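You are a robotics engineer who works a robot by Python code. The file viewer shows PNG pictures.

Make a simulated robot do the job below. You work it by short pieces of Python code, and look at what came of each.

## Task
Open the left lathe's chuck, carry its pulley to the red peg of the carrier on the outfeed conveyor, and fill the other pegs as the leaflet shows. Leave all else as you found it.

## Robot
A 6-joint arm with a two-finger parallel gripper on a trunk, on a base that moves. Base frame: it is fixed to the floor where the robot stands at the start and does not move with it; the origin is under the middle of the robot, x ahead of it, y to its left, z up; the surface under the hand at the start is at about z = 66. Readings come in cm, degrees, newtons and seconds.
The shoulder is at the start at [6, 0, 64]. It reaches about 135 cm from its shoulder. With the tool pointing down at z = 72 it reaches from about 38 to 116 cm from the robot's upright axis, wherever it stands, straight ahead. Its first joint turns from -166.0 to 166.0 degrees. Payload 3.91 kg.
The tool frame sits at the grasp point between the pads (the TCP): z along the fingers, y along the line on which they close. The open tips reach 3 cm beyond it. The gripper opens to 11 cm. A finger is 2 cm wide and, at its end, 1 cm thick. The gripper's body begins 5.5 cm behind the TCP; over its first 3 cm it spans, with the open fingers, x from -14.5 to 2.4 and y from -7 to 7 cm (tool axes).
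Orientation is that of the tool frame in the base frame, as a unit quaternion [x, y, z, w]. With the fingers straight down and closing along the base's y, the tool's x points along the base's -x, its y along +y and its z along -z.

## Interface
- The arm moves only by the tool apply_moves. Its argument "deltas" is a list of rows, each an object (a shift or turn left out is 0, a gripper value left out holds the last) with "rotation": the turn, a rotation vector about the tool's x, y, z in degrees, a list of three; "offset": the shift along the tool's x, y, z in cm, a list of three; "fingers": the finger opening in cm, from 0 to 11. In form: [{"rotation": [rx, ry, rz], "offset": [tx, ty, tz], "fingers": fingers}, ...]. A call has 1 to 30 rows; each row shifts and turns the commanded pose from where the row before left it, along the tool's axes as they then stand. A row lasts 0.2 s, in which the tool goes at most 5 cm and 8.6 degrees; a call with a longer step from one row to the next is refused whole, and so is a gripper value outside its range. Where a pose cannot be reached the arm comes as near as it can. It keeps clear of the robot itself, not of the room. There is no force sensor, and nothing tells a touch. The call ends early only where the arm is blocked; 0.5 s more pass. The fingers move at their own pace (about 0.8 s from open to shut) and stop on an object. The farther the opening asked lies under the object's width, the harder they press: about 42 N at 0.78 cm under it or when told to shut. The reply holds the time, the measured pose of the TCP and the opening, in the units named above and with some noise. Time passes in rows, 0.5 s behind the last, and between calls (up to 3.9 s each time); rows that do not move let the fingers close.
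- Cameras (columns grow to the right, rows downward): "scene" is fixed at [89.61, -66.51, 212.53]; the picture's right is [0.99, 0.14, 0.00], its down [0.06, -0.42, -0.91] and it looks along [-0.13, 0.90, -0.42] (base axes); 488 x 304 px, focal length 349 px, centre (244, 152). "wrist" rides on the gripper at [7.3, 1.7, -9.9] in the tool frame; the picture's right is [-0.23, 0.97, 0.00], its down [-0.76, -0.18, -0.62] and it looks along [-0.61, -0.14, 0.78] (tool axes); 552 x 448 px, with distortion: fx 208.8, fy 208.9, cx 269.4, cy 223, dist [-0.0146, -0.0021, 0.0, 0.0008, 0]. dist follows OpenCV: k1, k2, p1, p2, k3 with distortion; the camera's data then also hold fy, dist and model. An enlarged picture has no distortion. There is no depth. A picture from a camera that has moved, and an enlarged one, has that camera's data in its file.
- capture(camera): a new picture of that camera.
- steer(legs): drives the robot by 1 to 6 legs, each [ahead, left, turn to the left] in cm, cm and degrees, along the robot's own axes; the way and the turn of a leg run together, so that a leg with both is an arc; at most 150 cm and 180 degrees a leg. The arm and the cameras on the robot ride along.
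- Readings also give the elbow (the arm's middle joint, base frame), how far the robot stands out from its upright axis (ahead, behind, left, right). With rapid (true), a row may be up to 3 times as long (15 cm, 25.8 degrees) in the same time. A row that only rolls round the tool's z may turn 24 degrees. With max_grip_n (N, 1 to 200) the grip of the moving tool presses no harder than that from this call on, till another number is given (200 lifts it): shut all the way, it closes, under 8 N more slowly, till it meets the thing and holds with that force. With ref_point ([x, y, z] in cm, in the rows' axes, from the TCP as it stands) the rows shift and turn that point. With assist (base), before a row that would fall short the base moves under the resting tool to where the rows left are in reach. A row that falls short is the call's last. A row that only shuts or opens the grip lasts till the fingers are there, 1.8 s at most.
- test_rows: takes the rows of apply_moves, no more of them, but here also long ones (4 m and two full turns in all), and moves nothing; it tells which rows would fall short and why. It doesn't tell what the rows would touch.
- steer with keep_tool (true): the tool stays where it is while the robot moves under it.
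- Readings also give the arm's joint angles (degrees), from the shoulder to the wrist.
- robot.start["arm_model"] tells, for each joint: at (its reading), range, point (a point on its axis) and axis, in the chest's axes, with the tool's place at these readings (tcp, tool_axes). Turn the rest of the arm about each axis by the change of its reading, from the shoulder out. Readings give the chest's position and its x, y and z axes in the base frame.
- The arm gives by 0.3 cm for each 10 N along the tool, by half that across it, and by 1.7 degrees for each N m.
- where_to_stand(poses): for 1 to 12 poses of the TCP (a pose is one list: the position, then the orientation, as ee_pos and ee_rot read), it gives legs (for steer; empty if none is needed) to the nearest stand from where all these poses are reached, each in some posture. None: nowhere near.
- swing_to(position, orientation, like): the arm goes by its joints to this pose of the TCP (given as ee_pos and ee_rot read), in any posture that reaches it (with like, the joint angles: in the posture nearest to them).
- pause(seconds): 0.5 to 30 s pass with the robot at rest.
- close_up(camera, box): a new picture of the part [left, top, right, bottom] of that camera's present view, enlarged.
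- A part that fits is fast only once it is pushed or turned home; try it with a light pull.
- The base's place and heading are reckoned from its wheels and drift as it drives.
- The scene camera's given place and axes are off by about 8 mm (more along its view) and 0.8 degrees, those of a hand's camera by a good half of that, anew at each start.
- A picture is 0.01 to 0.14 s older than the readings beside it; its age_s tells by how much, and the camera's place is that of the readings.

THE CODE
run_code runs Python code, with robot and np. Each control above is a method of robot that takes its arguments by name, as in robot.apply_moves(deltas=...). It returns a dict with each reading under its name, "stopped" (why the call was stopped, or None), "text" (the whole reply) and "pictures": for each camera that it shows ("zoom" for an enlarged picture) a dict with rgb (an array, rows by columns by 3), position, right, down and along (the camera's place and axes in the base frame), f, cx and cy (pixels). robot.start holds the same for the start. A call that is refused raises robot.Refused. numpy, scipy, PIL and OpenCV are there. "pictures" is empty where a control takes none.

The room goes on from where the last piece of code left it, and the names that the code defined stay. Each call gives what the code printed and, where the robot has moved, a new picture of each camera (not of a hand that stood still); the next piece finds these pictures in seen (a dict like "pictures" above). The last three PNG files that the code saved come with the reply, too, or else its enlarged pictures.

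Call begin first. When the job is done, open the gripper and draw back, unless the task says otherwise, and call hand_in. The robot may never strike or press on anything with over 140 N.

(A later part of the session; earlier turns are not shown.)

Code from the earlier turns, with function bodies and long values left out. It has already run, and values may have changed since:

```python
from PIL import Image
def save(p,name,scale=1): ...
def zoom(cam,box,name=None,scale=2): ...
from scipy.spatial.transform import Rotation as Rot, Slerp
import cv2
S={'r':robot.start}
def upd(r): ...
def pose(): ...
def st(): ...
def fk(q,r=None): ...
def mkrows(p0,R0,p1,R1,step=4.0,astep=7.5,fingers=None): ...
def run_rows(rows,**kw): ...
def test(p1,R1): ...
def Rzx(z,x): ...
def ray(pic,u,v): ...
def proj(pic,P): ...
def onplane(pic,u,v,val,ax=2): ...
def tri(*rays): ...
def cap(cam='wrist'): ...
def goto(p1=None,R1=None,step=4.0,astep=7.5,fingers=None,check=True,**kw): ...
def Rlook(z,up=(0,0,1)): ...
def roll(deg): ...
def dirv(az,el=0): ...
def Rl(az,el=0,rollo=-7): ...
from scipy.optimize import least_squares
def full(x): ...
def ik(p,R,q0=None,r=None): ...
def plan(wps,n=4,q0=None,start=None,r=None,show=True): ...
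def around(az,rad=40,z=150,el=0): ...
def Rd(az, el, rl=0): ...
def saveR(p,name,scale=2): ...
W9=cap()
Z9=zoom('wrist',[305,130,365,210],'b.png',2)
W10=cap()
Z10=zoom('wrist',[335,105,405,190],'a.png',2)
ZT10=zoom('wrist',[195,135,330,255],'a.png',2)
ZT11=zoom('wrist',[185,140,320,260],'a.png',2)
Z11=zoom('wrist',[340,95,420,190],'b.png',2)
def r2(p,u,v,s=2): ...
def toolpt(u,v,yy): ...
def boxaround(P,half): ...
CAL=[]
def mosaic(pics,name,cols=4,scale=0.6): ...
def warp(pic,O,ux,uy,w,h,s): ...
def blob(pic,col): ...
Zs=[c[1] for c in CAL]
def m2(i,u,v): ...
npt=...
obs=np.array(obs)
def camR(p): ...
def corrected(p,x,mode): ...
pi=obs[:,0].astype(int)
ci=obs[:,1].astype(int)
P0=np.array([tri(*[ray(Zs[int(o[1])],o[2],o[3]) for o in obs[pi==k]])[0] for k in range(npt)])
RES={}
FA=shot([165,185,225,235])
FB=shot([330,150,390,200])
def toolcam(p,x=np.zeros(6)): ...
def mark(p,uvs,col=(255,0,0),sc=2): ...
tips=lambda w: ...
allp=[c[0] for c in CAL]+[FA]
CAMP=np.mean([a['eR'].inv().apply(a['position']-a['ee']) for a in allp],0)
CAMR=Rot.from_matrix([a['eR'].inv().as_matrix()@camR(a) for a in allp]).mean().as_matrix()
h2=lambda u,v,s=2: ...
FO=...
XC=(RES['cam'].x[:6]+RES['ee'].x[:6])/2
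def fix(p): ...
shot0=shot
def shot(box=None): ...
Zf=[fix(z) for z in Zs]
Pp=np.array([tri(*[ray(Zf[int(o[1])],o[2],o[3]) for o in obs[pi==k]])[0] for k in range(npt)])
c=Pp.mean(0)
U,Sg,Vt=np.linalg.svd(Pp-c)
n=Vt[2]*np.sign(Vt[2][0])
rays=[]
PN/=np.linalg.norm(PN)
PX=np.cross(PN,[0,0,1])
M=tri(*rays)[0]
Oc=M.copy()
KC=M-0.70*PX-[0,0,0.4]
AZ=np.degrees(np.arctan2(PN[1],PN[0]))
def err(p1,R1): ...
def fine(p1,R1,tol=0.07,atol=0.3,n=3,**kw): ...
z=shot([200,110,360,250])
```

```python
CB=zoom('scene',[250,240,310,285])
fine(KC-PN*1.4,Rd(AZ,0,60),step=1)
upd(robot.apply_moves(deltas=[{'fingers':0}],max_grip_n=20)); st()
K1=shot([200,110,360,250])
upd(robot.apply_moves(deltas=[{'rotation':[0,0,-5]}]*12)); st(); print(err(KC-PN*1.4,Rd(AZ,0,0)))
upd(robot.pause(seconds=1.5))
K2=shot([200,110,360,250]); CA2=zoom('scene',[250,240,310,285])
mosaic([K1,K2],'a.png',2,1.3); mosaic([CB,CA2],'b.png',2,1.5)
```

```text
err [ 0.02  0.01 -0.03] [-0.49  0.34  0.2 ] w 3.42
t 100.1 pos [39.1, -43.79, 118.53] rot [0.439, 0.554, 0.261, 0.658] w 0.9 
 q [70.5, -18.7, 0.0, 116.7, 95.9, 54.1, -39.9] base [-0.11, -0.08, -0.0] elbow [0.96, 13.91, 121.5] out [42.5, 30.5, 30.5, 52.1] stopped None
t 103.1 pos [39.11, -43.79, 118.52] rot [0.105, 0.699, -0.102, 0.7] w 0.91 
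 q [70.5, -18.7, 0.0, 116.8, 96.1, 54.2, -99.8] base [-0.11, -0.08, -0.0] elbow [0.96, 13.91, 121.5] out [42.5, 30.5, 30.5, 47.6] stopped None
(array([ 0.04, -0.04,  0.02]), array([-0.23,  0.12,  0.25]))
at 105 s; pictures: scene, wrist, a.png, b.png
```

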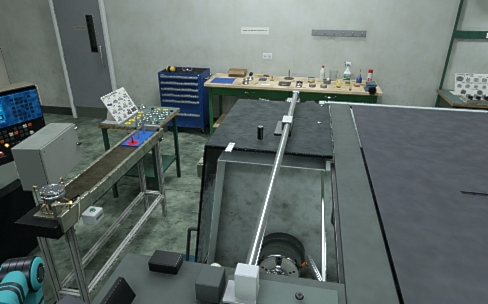

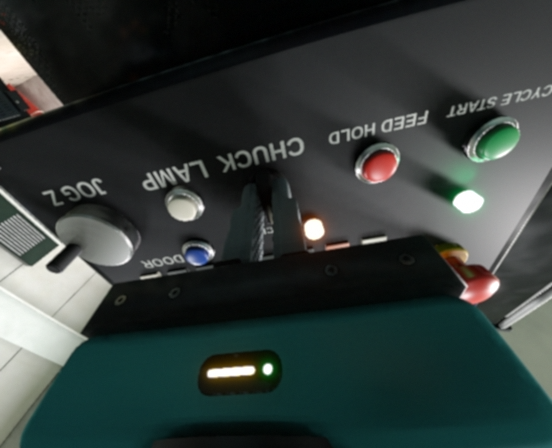

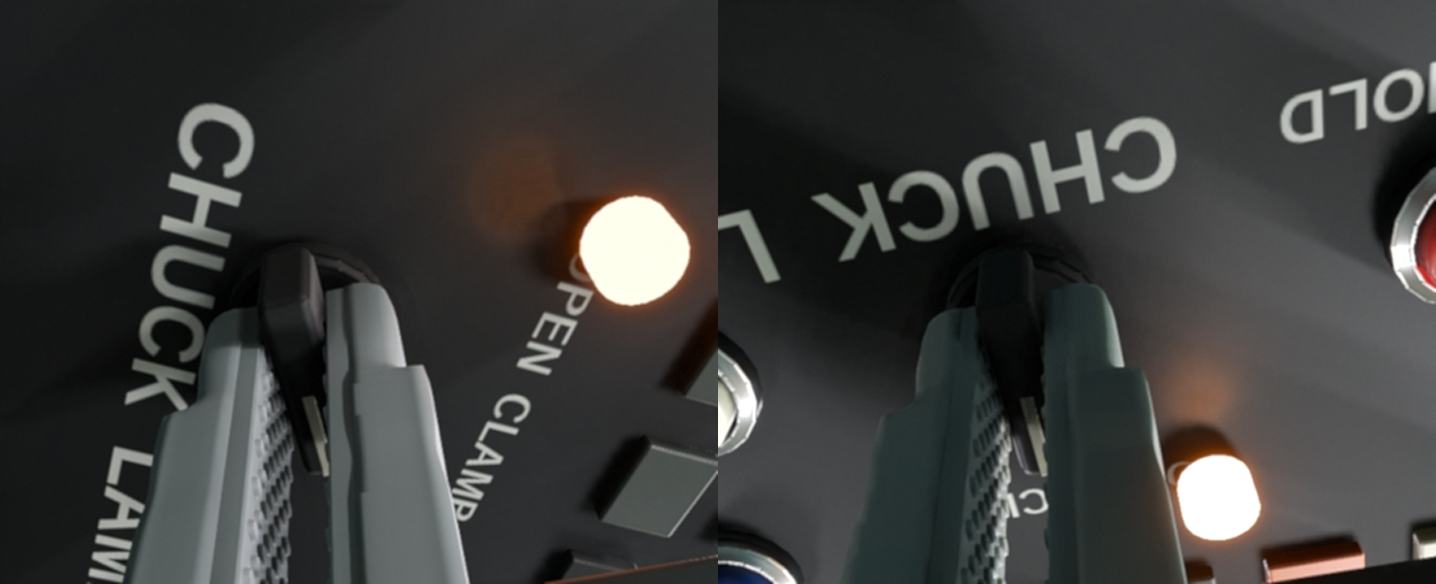

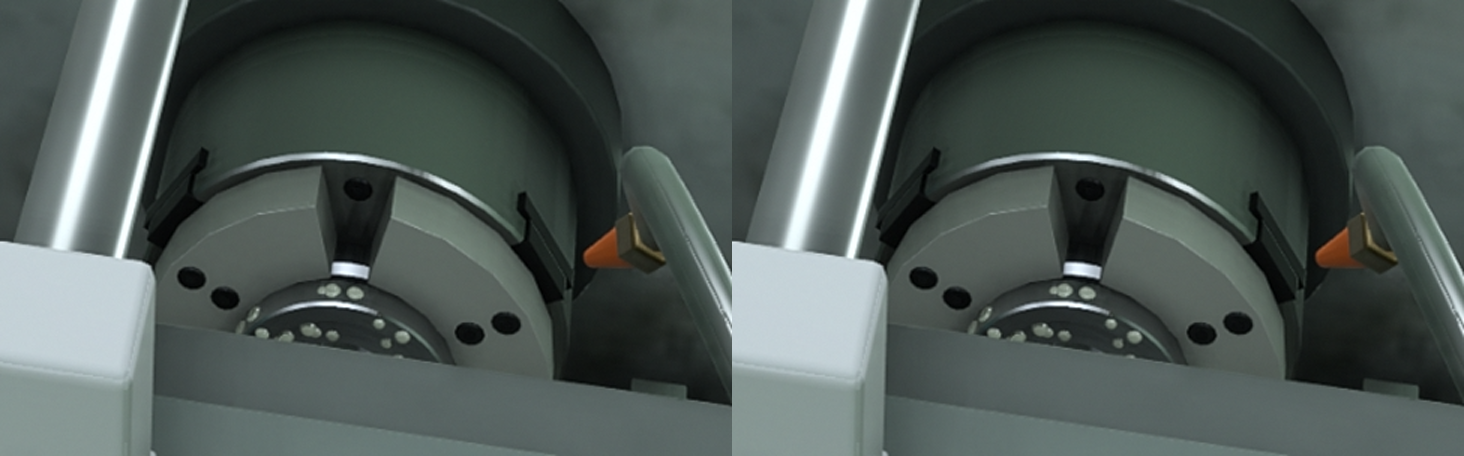

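```python
upd(robot.pause(seconds=3)); CA3=zoom('scene',[250,240,310,285])
d=np.abs(CA3['rgb'].astype(int)-CB['rgb'].astype(int)); print(d.mean(),d.max())
mosaic([CB,CA3,np.clip(d*6,0,255).astype(np.uint8)],'a.png',2,1.5); st()
```

```text
0.8579122627264884 12
t 107.6 pos [39.11, -43.79, 118.52] rot [0.106, 0.699, -0.101, 0.7] w 0.91 
 q [70.5, -18.7, 0.0, 116.7, 96.0, 54.2, -99.8] base [-0.11, -0.08, -0.0] elbow [0.96, 13.91, 121.5] out [42.5, 30.5, 30.5, 47.6] stopped None
at 108 s; pictures: scene, wrist, a.png
```

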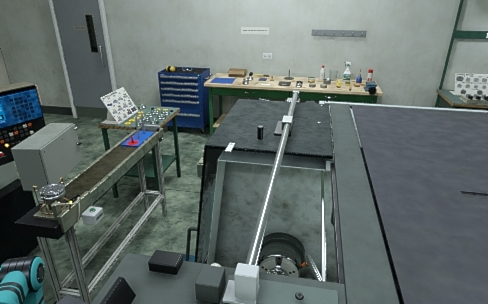

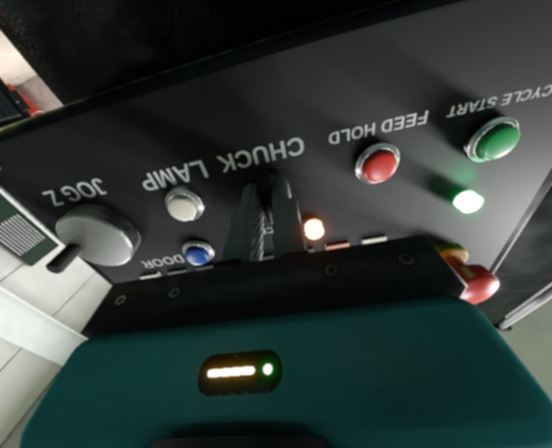

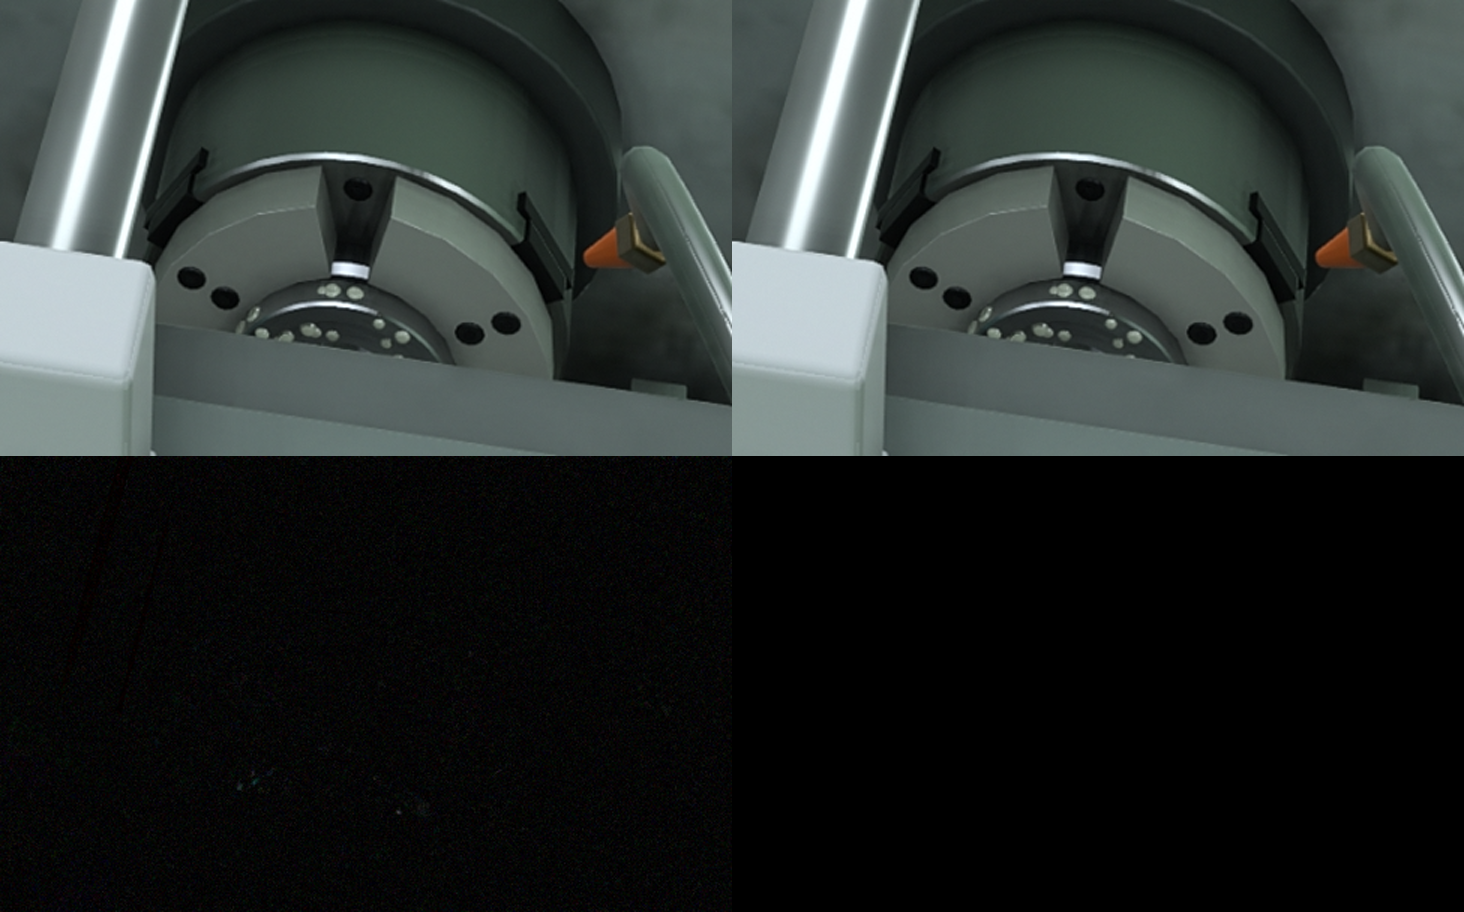

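```python
a=0
for i in range(6):
    upd(robot.apply_moves(deltas=[{'rotation':[0,0,-5]}]*2)); a-=10
    c3=zoom('scene',[250,240,310,285]); d=np.abs(c3['rgb'].astype(int)-CB['rgb'].astype(int)).mean()
    e,an=err(KC-PN*1.4,Rd(AZ,0,a)); print(a,'w',S['r']['width'],e,an,'diff',round(d,2),S['r']['stopped'])
    if S['r']['width']>1.0 or np.linalg.norm(an)>1.5 or d>2: break
K2=shot([200,110,360,250]); save(K2,'a.png',1.3); mosaic([CB,c3],'b.png',2,1.5)
```

```text
-10 w 1.2 [ 0.04 -0.04 -0.01] [-1.33  0.45  0.3 ] diff 0.86 None
at 109 s; pictures: scene, wrist, a.png, b.png
```

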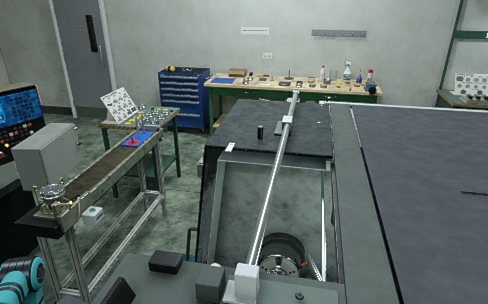

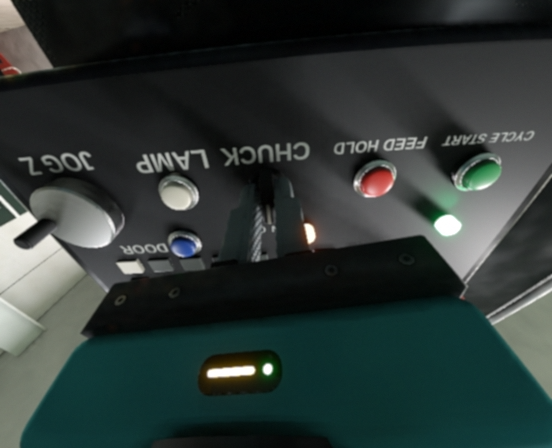

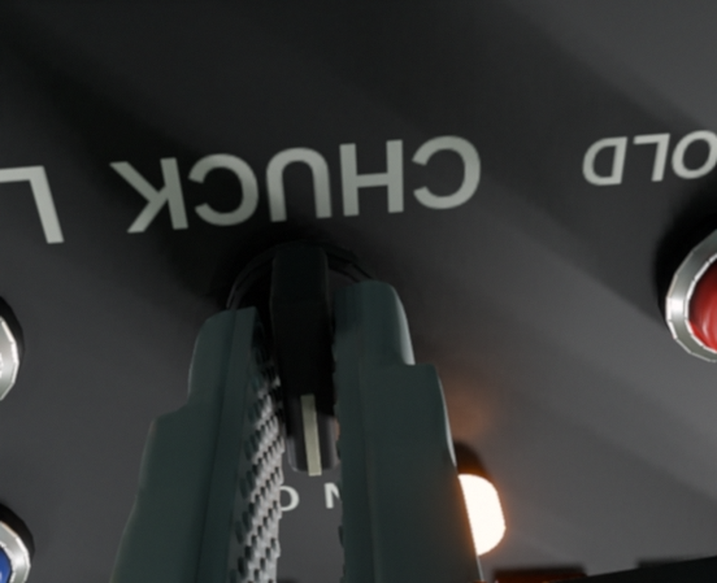

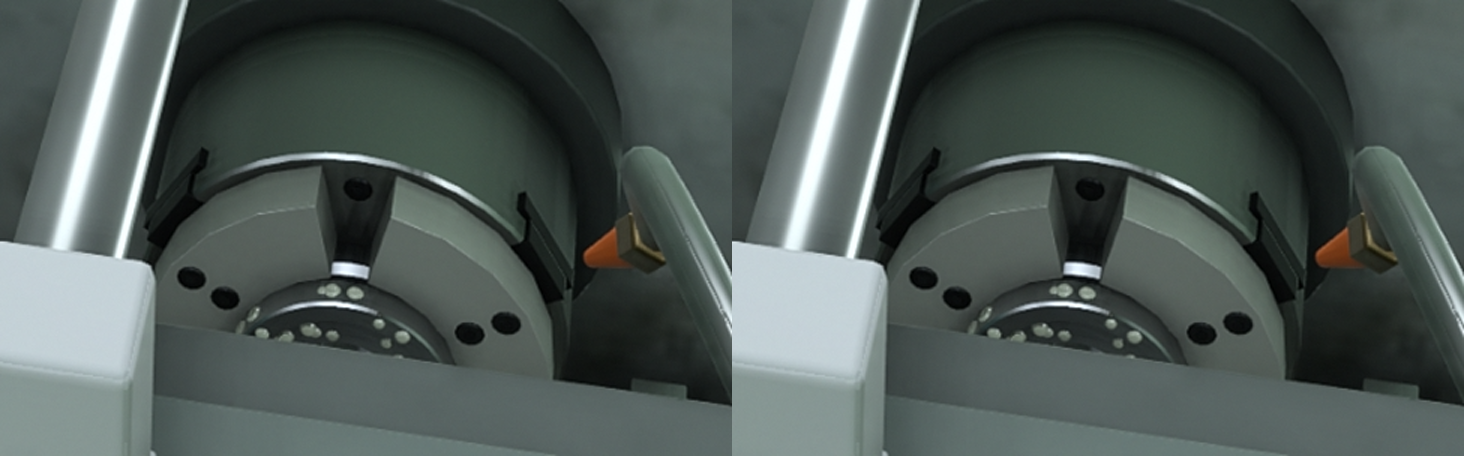

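```python
upd(robot.apply_moves(deltas=[{'rotation':[0,0,5]}]*2)); print(S['r']['width'])
upd(robot.apply_moves(deltas=[{'fingers':3.5}]))
goto(KC-PN*8,Rd(AZ,0,0),step=2)
goto(KC-PN*20+[0,0,6],Rd(AZ,5,0),fingers=11); st()
saveR(shot(),'a.png'); c3=zoom('scene',[250,240,310,285]); print(np.abs(c3['rgb'].astype(int)-CB['rgb'].astype(int)).mean()); mosaic([CB,c3],'b.png',2,1.5)
```

```text
0.91
t 113.9 pos [21.53, -38.36, 124.57] rot [0.098, 0.672, -0.107, 0.726] w 10.99 
 q [97.2, -26.1, 0.0, 117.0, 94.7, 80.6, -91.6] base [-0.11, -0.08, -0.0] elbow [9.03, 21.67, 119.31] out [30.5, 30.5, 30.5, 45.6] stopped None
0.870472479867702
at 114 s; pictures: scene, wrist, a.png, b.png
```

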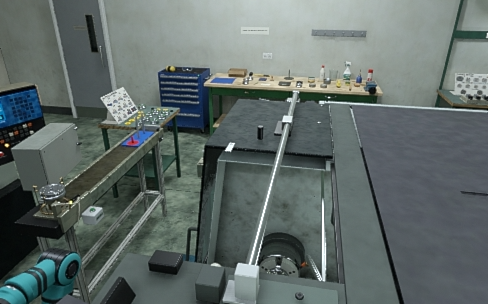

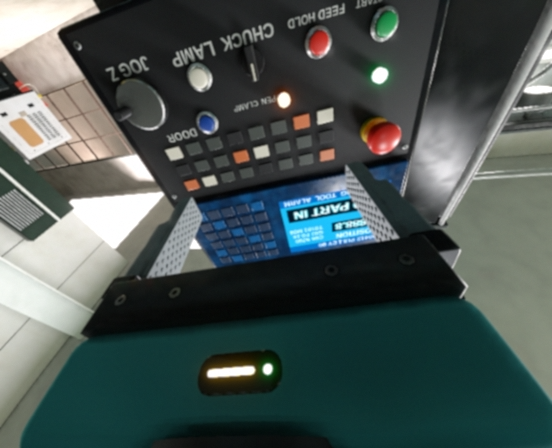

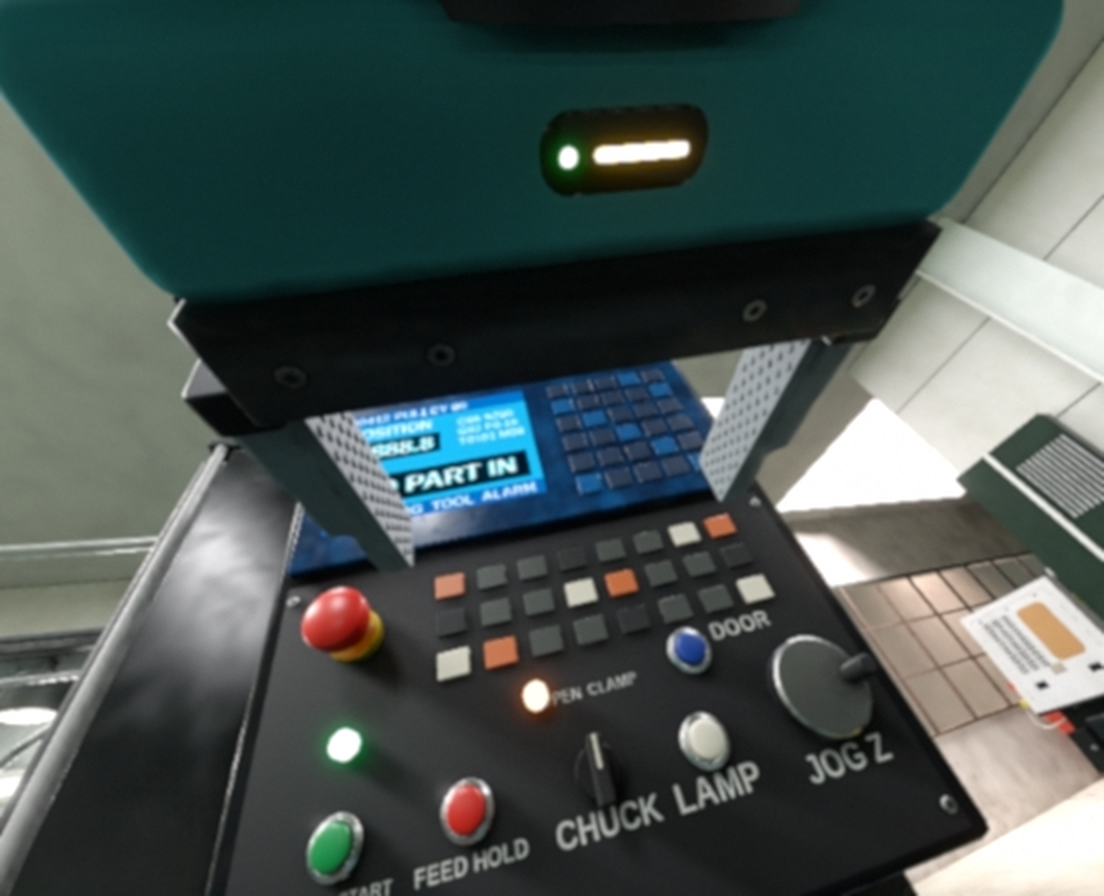

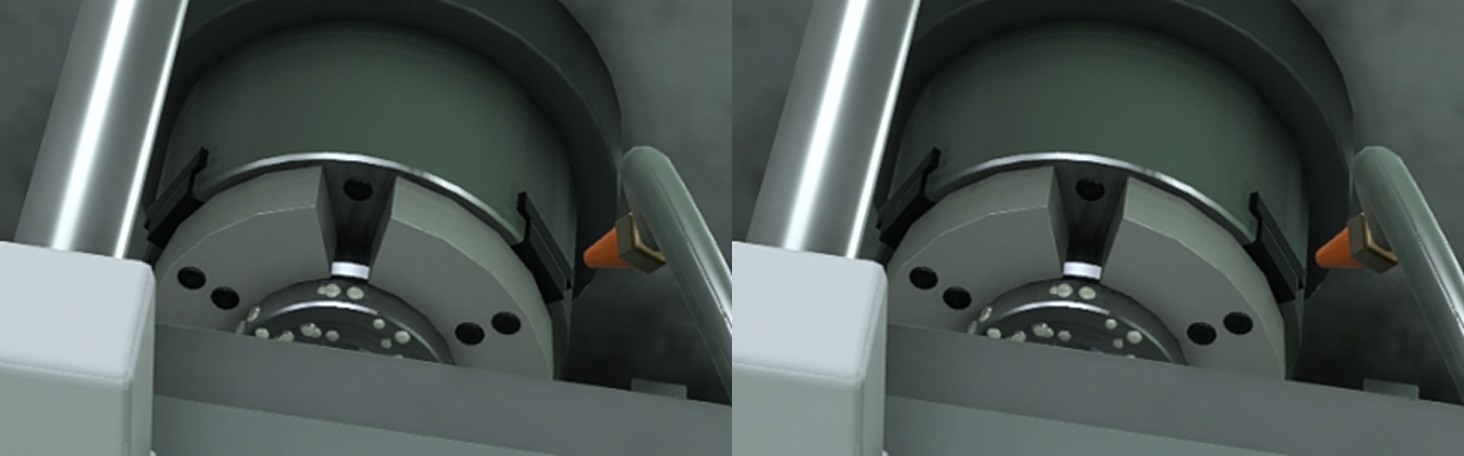

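```python
fc=lambda p:corrected(p,XC,'cam')
def tri2d(*rays):
    return tri(*[(o*[1,1,0],d*[1,1,0]/np.linalg.norm(d[:2])) for o,d in rays])
print('jamb',tri2d(ray(fc(W10),505,100),ray(fc(W9),403,118)))
print('door edge',tri2d(ray(fc(W10),541,50),ray(fc(W9),417,118)))
print('right edge',tri2d(ray(fc(W10),42.5,102.5),ray(fc(W9),56.5,81)))
A9,A10,A11=fc(Z9),fc(Z10),fc(Z11)
print('bore',tri(r2(A9,436,463),r2(A10,435,491),r2(A11,366,495)))
for nm,a,b,c in [('scr1',(567,454),(623,532),(547,578)),('scr2',(598,451),(671,546),(589,609)),('scr3',(420,256),(426,223),(374,127)),('scr4',(432,299),(436,283),(385,207))]:
    print(nm,tri(r2(A9,*a),r2(A10,*b),r2(A11,*c)))
print('bar',tri(r2(fc(ZT10),745,162),r2(fc(ZT11),601,174)))
la=np.radians(-4.5); e1=np.array([np.cos(la),np.sin(la),0]); e2=np.array([-np.sin(la),np.cos(la),0]); ez=np.array([0,0,1.])
PC=tri(r2(A9,436,463),r2(A10,435,491),r2(A11,366,495))[0]
def Rg(b): b=np.radians(b); return Rzx(np.cos(b)*e2+np.sin(b)*e1,np.cos(b)*e1-np.sin(b)*e2)
L=lambda a,b,c=0:PC+a*e1+b*e2+c*ez
wps=[([24,-30,122],Rd(-20,-20)),([31,-12,122],Rd(-15,-30)),([44,8,120],Rd(0,-30)),([56,18,112],Rd(15,-15,45)),(L(-18,-12,0),Rg(50)),(L(-8,-6,0),Rg(35)),(L(-1.3,-2,0),Rg(30))]
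print(np.degrees((Rd(40,0,90).inv()*Rg(50)).as_rotvec()),np.degrees((Rd(40,0,-90).inv()*Rg(50)).as_rotvec()))
```

```text
jamb (array([58.36, 44.55,  0.  ]), [0.0, 0.0])
door edge (array([51.9 , 39.72,  0.  ]), [0.0, 0.0])
right edge (array([ 52.49, -10.05,   0.  ]), [0.0, 0.0])
bore (array([ 88.22,  41.12, 104.94]), [0.19, 0.2, 0.05])
scr1 (array([ 83.51,  42.59, 107.74]), [0.17, 0.18, 0.03])
scr2 (array([ 82.15,  42.7 , 108.53]), [0.18, 0.18, 0.02])
scr3 (array([88.33, 42.29, 97.74]), [0.19, 0.18, 0.06])
scr4 (array([88.26, 42.27, 99.36]), [0.21, 0.22, 0.05])
bar (array([ 90.29,  20.46, 103.37]), [0.0, 0.0])
[   7.07   -0.   -179.86] [ 0.   4.5 -0. ]
at 114 s; pictures: none, as the robot has not moved
```

```python
def boxpts(x,y,z): return np.array([[a,b,c] for a in x for b in y for c in z],float)
HAND={'fing':boxpts([-1,1],[-6.7,6.7],[-5.5,3]),'body':boxpts([-3.5,2.4],[-7,7],[-11,-5.5]),'cam':boxpts([6,9.7],[0,3.5],[-13.3,-9.5]),'box':boxpts([-15.5,-9],[-5,5],[-15.5,-5.5])}
def ext(p,R,fr=None):
    out={}
    for k,v in HAND.items():
        P=p+R.apply(v)
        if fr is not None: P=(P-fr[0])@fr[1].T
        out[k]=(P.min(0).round(1).tolist(),P.max(0).round(1).tolist())
    return out
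LF=(PC,np.array([e1,e2,ez]))
qg,e=ik(L(-1.3,-2,0),Rg(30),[-15,10,0,90,-75,-42,-15]); print(qg,e,(fk(qg)[2]-PC)@LF[1].T); print(ext(L(-1.3,-2,0),Rg(30),LF))
back=[(L(-3,-5,0),Rg(30)),(L(-14,-8,0),Rg(35)),(L(-28,-16,3),Rg(42)),(L(-42,-22,12),Rg(48))]
qb=plan(back,2,q0=qg,start=(L(-1.3,-2,0),Rg(30)))
for w in back: print(w[0],ext(*w))
```

```text
[-17.93  15.02   0.    95.77 -65.27 -42.18 -31.84] 2.026462255569558e-14 [[-78.64 -47.46 -56.02]
 [-78.66 -47.45 -41.02]
 [-74.41 -45.7  -23.83]
 [-60.37 -39.88  15.06]
 [-43.72 -33.01  13.18]
 [-11.55 -19.75   0.  ]
 [ -8.05 -13.69   0.  ]]
{'fing': ([-4.9, -7.3, -6.7], [1.1, 1.1, 6.7]), 'body': ([-9.8, -12.7, -7.0], [-2.0, -5.0, 7.0]), 'cam': ([-2.8, -18.4, -3.5], [2.4, -13.2, 0.0]), 'box': ([-22.5, -10.9, -5.0], [-11.8, 1.0, 5.0])}
[-17.  14.  97. -65. -43. -32.] err 0.0 elbow [ 24.   5. 120.] wrist [ 74.  21. 105.]
[-16.  13.  99. -66. -44. -32.] err 0.0 elbow [ 23.   5. 121.] wrist [ 73.  19. 105.]
-
[-17.   7. 106. -61. -42. -36.] err 0.0 elbow [ 17.   3. 122.] wrist [ 67.  19. 105.]
[-19.   1. 113. -57. -39. -40.] err 0.0 elbow [ 11.   2. 123.] wrist [ 61.  18. 105.]
-
[-19.  -8. 120. -54. -36. -42.] err 0.0 elbow [  3.  -1. 123.] wrist [ 52.  16. 106.]
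[-19. -17. 127. -53. -31. -41.] err 0.0 elbow [ -6.  -4. 122.] wrist [ 44.  13. 108.]
-
[-21. -26. 128. -60. -23. -32.] err 0.0 elbow [-15.  -8. 119.] wrist [ 36.  12. 112.]
[-24. -35. 128. -78. -14. -12.] err 0.0 elbow [-22. -12. 115.] wrist [ 28.  10. 117.]
-
[ 84.84  36.37 104.94] {'fing': ([80.9, 31.3, 98.2], [87.4, 39.4, 111.6]), 'body': ([75.7, 25.9, 97.9], [83.7, 33.8, 111.9]), 'cam': ([82.2, 19.9, 101.4], [87.4, 25.1, 104.9]), 'box': ([63.3, 28.7, 99.9], [74.3, 40.6, 109.9])}
[ 73.63  34.24 104.94] {'fing': ([69.4, 29.4, 98.2], [76.3, 37.2, 111.6]), 'body': ([63.9, 24.2, 97.9], [72.0, 32.2, 111.9]), 'cam': ([69.8, 17.8, 101.4], [75.1, 23.1, 104.9]), 'box': ([51.8, 28.0, 99.9], [63.2, 39.9, 109.9])}
[ 59.05  27.36 107.94] {'fing': ([54.4, 22.8, 101.2], [61.9, 30.2, 114.6]), 'body': ([48.7, 18.0, 100.9], [56.7, 26.1, 114.9]), 'cam': ([53.5, 11.2, 104.4], [58.8, 16.5, 107.9]), 'box': ([37.1, 23.2, 102.9], [48.9, 34.8, 112.9])}
[ 44.62  22.48 116.94] {'fing': ([39.6, 18.3, 110.2], [47.6, 25.1, 123.6]), 'body': ([33.8, 13.9, 109.9], [41.7, 21.9, 123.9]), 'cam': ([37.7, 6.7, 113.4], [43.0, 11.9, 116.9]), 'box': ([22.9, 20.2, 111.9], [34.8, 31.4, 121.9])}
at 114 s; pictures: none, as the robot has not moved
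```

```python
for w in [([24,-30,124],Rd(-20,-20)),([31,-12,122],Rd(-15,-30)),([42,8,120],Rd(0,-30))]: goto(*w)
st()
qa=np.array(S['r']['joint angles'])
def jpath(qa,qb,n=6):
    for t in np.linspace(0,1,n):
        p,R,pts=fk(qa+(qb-qa)*t); E=np.vstack([p+R.apply(v) for v in HAND.values()]); print(round(t,2),p,'hand',E.min(0).round(),E.max(0).round(),'elbow',pts[3].round())
jpath(qa,qb)
```

```text
t 121.4 pos [42.36, 7.82, 120.21] rot [0.001, 0.866, 0.003, 0.5] w 10.99 
 q [-22.4, -37.4, 0.0, 114.6, -26.0, 47.7, 30.0] base [-0.11, -0.08, -0.0] elbow [-23.75, -12.27, 113.92] out [45.4, 33.4, 30.5, 30.5] stopped None
0.0 [ 42.01   7.72 120.44] hand [ 26.   1. 117.] [ 45.  15. 142.] elbow [-24. -12. 114.]
0.2 [ 44.71   8.64 121.42] hand [ 29.   1. 115.] [ 49.  18. 142.] elbow [-24. -12. 114.]
0.4 [ 46.34  10.88 122.03] hand [ 31.   3. 114.] [ 51.  23. 140.] elbow [-23. -12. 114.]
0.6 [ 46.85  14.24 121.76] hand [ 28.   3. 113.] [ 51.  28. 136.] elbow [-23. -12. 115.]
0.8 [ 46.18  18.3  120.19] hand [ 25.   4. 113.] [ 50.  31. 130.] elbow [-22. -12. 115.]
1.0 [ 44.35  22.47 117.14] hand [ 23.   7. 110.] [ 47.  31. 124.] elbow [-22. -12. 115.]
at 121 s; pictures: scene, wrist
```

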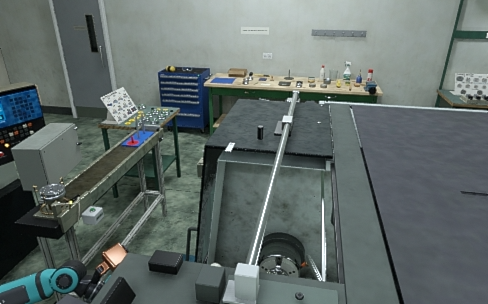

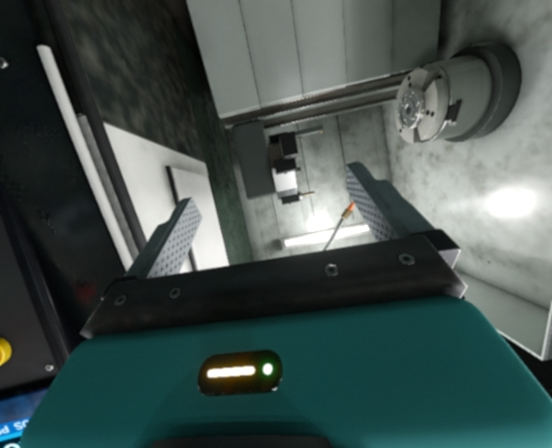

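```python
def swing(p,R,q):
    r=upd(robot.swing_to(position=[float(v) for v in p],orientation=[float(v) for v in R.as_quat()],like=[float(v) for v in q]))
    if r['stopped']: print('STOPPED',r['stopped'])
    return r
V0=shot([375,50,455,150])
r=swing(L(-42,-22,12),Rg(48),qb); print(r['text']); V1=shot(); save(V1,'a.png',2)
```

```text
t: 123.7
ee_pos: [44.77, 22.38, 116.85]
ee_rot: [-0.634, 0.31, -0.315, 0.635]
width: 10.99
joint angles: [-24.2, -35.1, 0.0, 128.1, -77.1, -13.7, -13.6]
elbow: [-21.39, -12.36, 115.01]
robot x, y, heading: [-0.11, -0.08, -0.0]
stands out: [47.7, 31.2, 30.5, 30.5]
chest position: [5.99, -0.0, 64.01]
chest axes: [[1.0, 0.0, -0.0003], [0.0, 1.0, 0.0002], [0.0003, -0.0002, 1.0]]
at 124 s; pictures: scene, wrist, a.png
```

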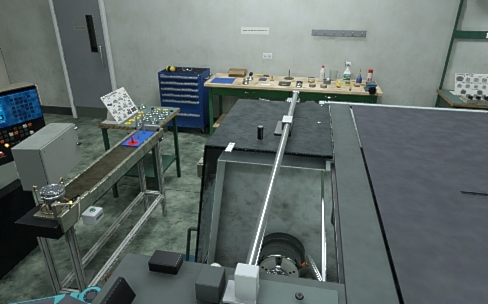

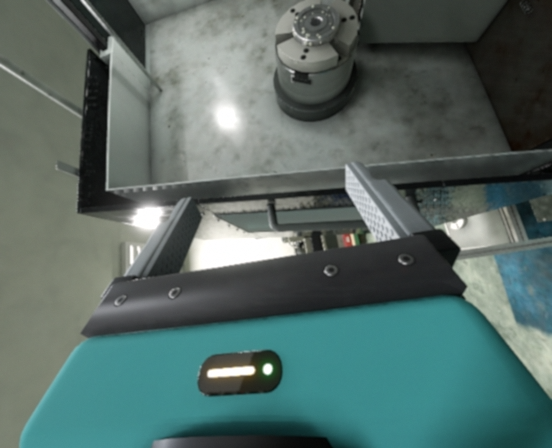

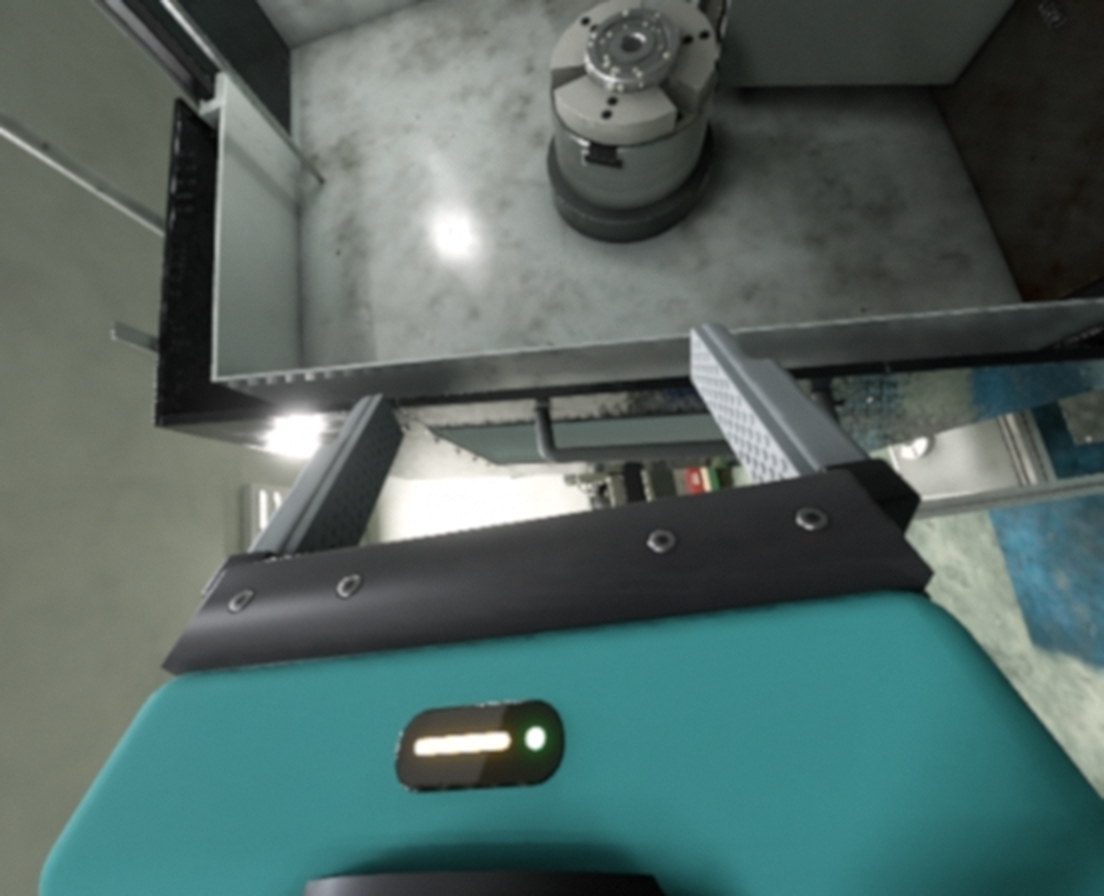

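```python
VZ1=shot(boxaround(PC,50))
goto(L(-28,-17,3),Rg(44),step=3); st(); V2=shot(); VZ2=shot(boxaround(PC,55)); save(V2,'a.png',2); mosaic([V0,VZ1,VZ2],'b.png',3,1)
```

```text
t 126.1 pos [58.73, 26.44, 107.85] rot [0.645, -0.295, 0.287, -0.644] w 10.99 
 q [-19.0, -17.8, 0.0, 127.2, -51.6, -29.1, -41.7] base [-0.11, -0.08, -0.0] elbow [-7.35, -4.61, 121.7] out [61.8, 30.5, 33.2, 30.5] stopped None
at 126 s; pictures: scene, wrist, a.png, b.png
```

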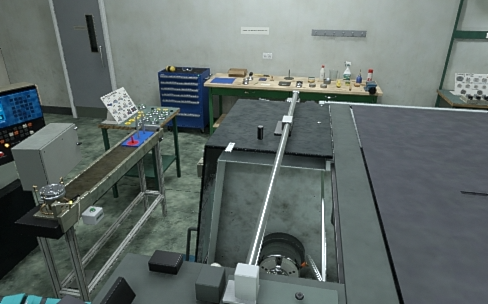

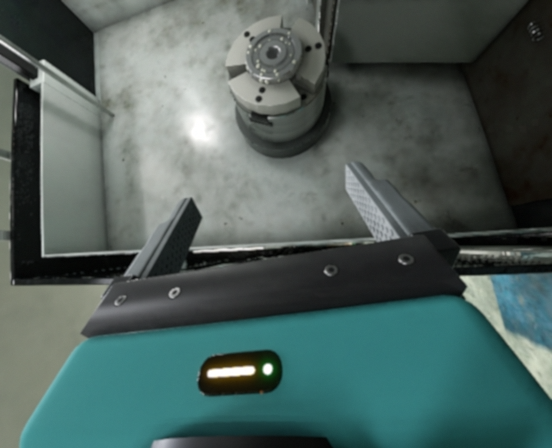

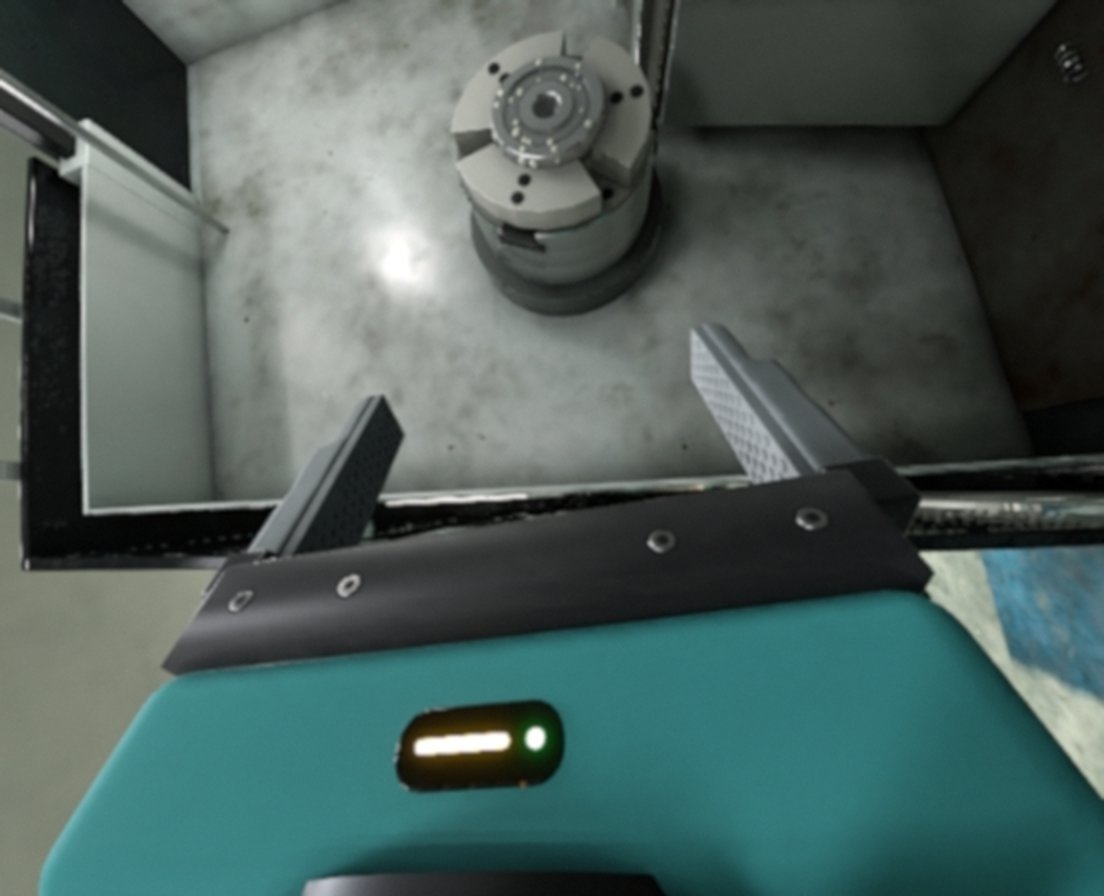

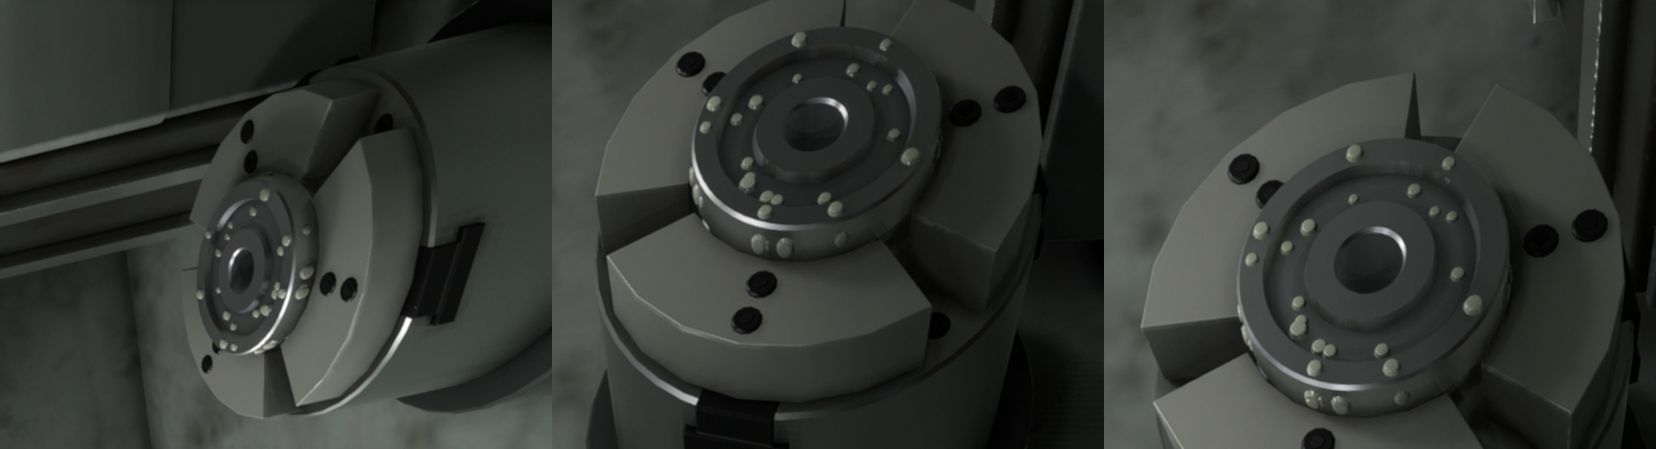

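```python
print('jamb top',tri(r2(V1,214,379),r2(V2,85,513)),'door top',tri(r2(V1,157,425),r2(V2,23,568)))
print({k:v for k,v in V2.items() if k in('f','fy','cx','cy','dist','age_s')},{k:v for k,v in W10.items() if k in('f','fy','cx','cy','dist','age_s')})
FA2=shot([165,185,225,235]); FB2=shot([330,150,390,200])
print(FB2['f'],FB2['cx'],FB2['cy'],FB['f'],FB['cx'],FB['cy'])
mosaic([mark(p,proj(toolcam(p,XC),tips(11.0)),sc=1) for p in(FA,FB,FA2,FB2)],'a.png',2,1.3)
```

```text
jamb top (array([ 64.21,  45.16, 154.39]), [0.01, 0.01]) door top (array([ 60.  ,  44.48, 160.64]), [0.07, 0.07])
{'f': 208.8, 'cx': 269.4, 'cy': 223.0, 'fy': 208.9, 'dist': array([-0.01, -0.  ,  0.  ,  0.  ,  0.  ]), 'age_s': 0.096} {'f': 208.8, 'cx': 269.4, 'cy': 223.0, 'fy': 208.9, 'dist': array([-0.01, -0.  ,  0.  ,  0.  ,  0.  ]), 'age_s': 0.101}
1861.8 -535.2 654.7 1861.8 -535.2 654.7
at 126 s; pictures: a.png
```

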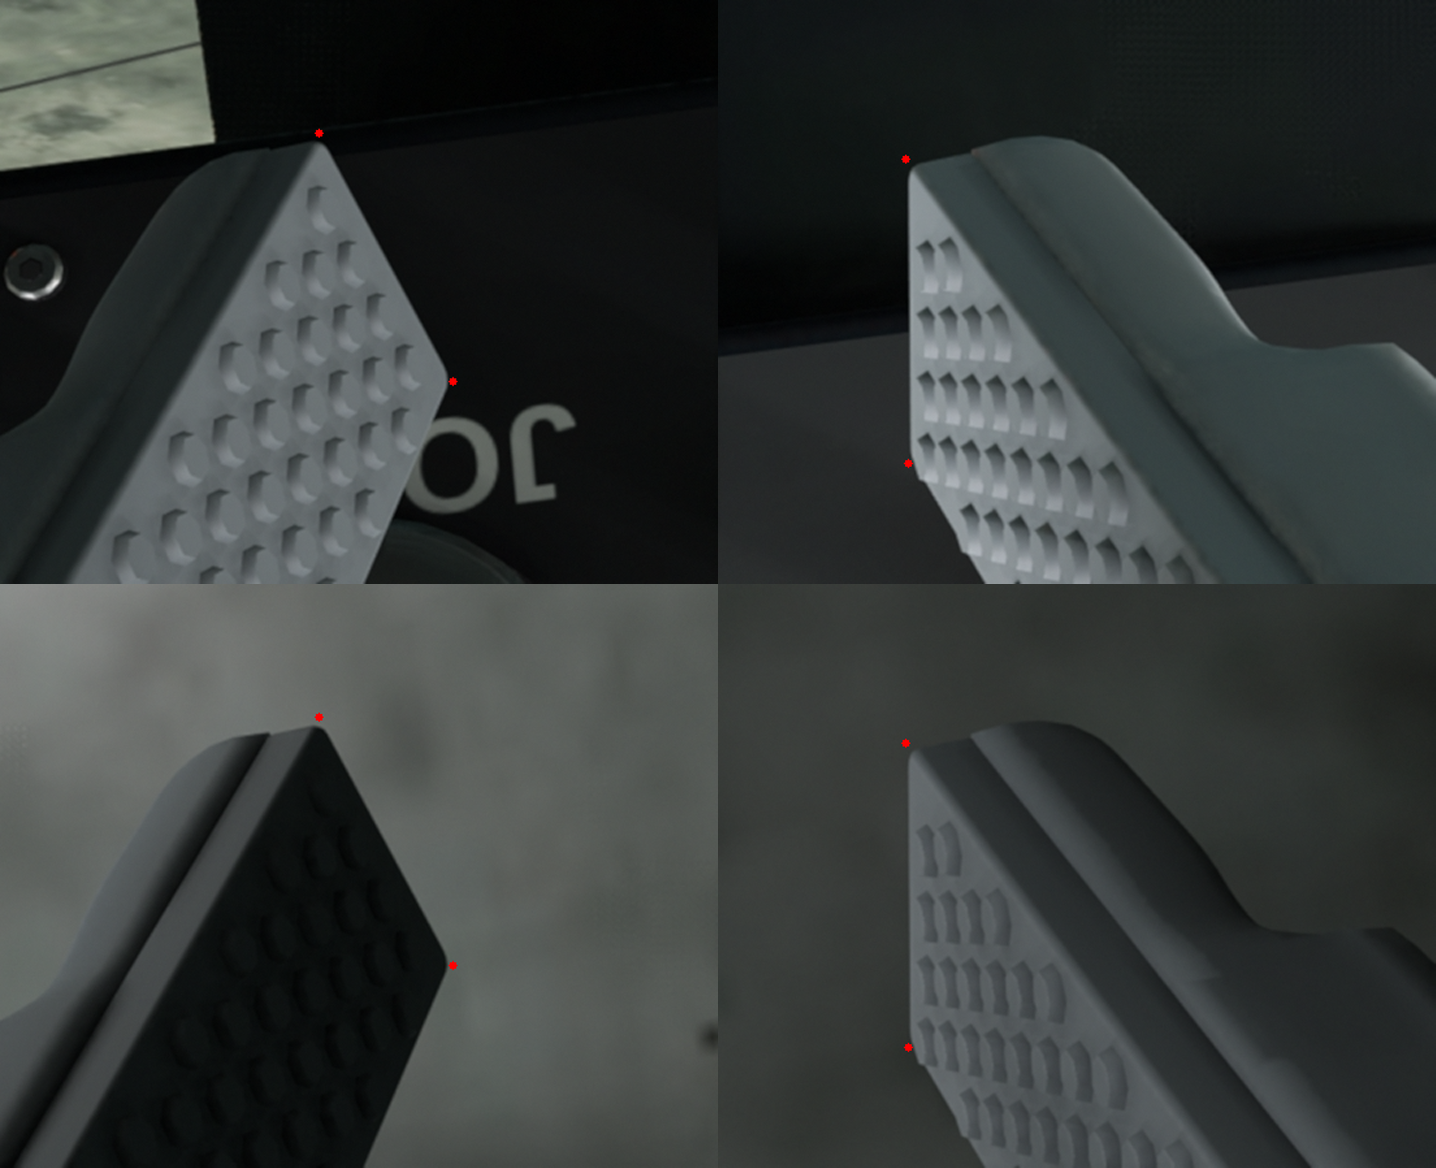

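```python
goto(L(-15,-10,0),Rg(38),step=3); VZ3=shot(boxaround(PC,65))
goto(L(-7,-7,0),Rg(34),step=2); VZ4=shot(boxaround(PC,90)); st()
def circ(C,n,r,N=60):
    n=np.array(n,float); a=np.cross(n,[0.3,0.1,1] if abs(n[2])<.9 else [1,0,0]); a/=np.linalg.norm(a); b=np.cross(n,a); b/=np.linalg.norm(b)
    t=np.linspace(0,2*np.pi,N,endpoint=False); return C+r*(np.cos(t)[:,None]*a+np.sin(t)[:,None]*b)
def dots(p,Ps,col=(255,0,0),sc=1.5,im=None):
    if im is None: im=cv2.resize(p['rgb'],None,fx=sc,fy=sc,interpolation=cv2.INTER_CUBIC)
    for u,v in proj(p,Ps):
        if abs(u)<5000 and abs(v)<5000: cv2.circle(im,(int(round((u+.5)*sc-.5)),int(round((v+.5)*sc-.5))),1,col,-1)
    return im
def bright(p,g=0.6): q=dict(p); q['rgb']=(255*(p['rgb']/255.)**g).astype(np.uint8); return q
mosaic([dots(bright(p),np.vstack([circ(PC,e2,4.5),circ(PC,e2,1.1,20),circ(PC+1.4*e2,e2,4.5)])) for p in(V0,VZ2,VZ3,VZ4)],'a.png',2,1)
```

```text
t 129.9 pos [80.47, 34.72, 104.78] rot [-0.668, 0.229, -0.232, 0.669] w 10.99 
 q [-16.7, 7.3, 0.0, 105.9, -60.4, -41.5, -37.2] base [-0.11, -0.08, -0.0] elbow [17.81, 3.71, 122.28] out [83.2, 30.5, 38.6, 30.5] stopped None
at 130 s; pictures: scene, wrist, a.png
```

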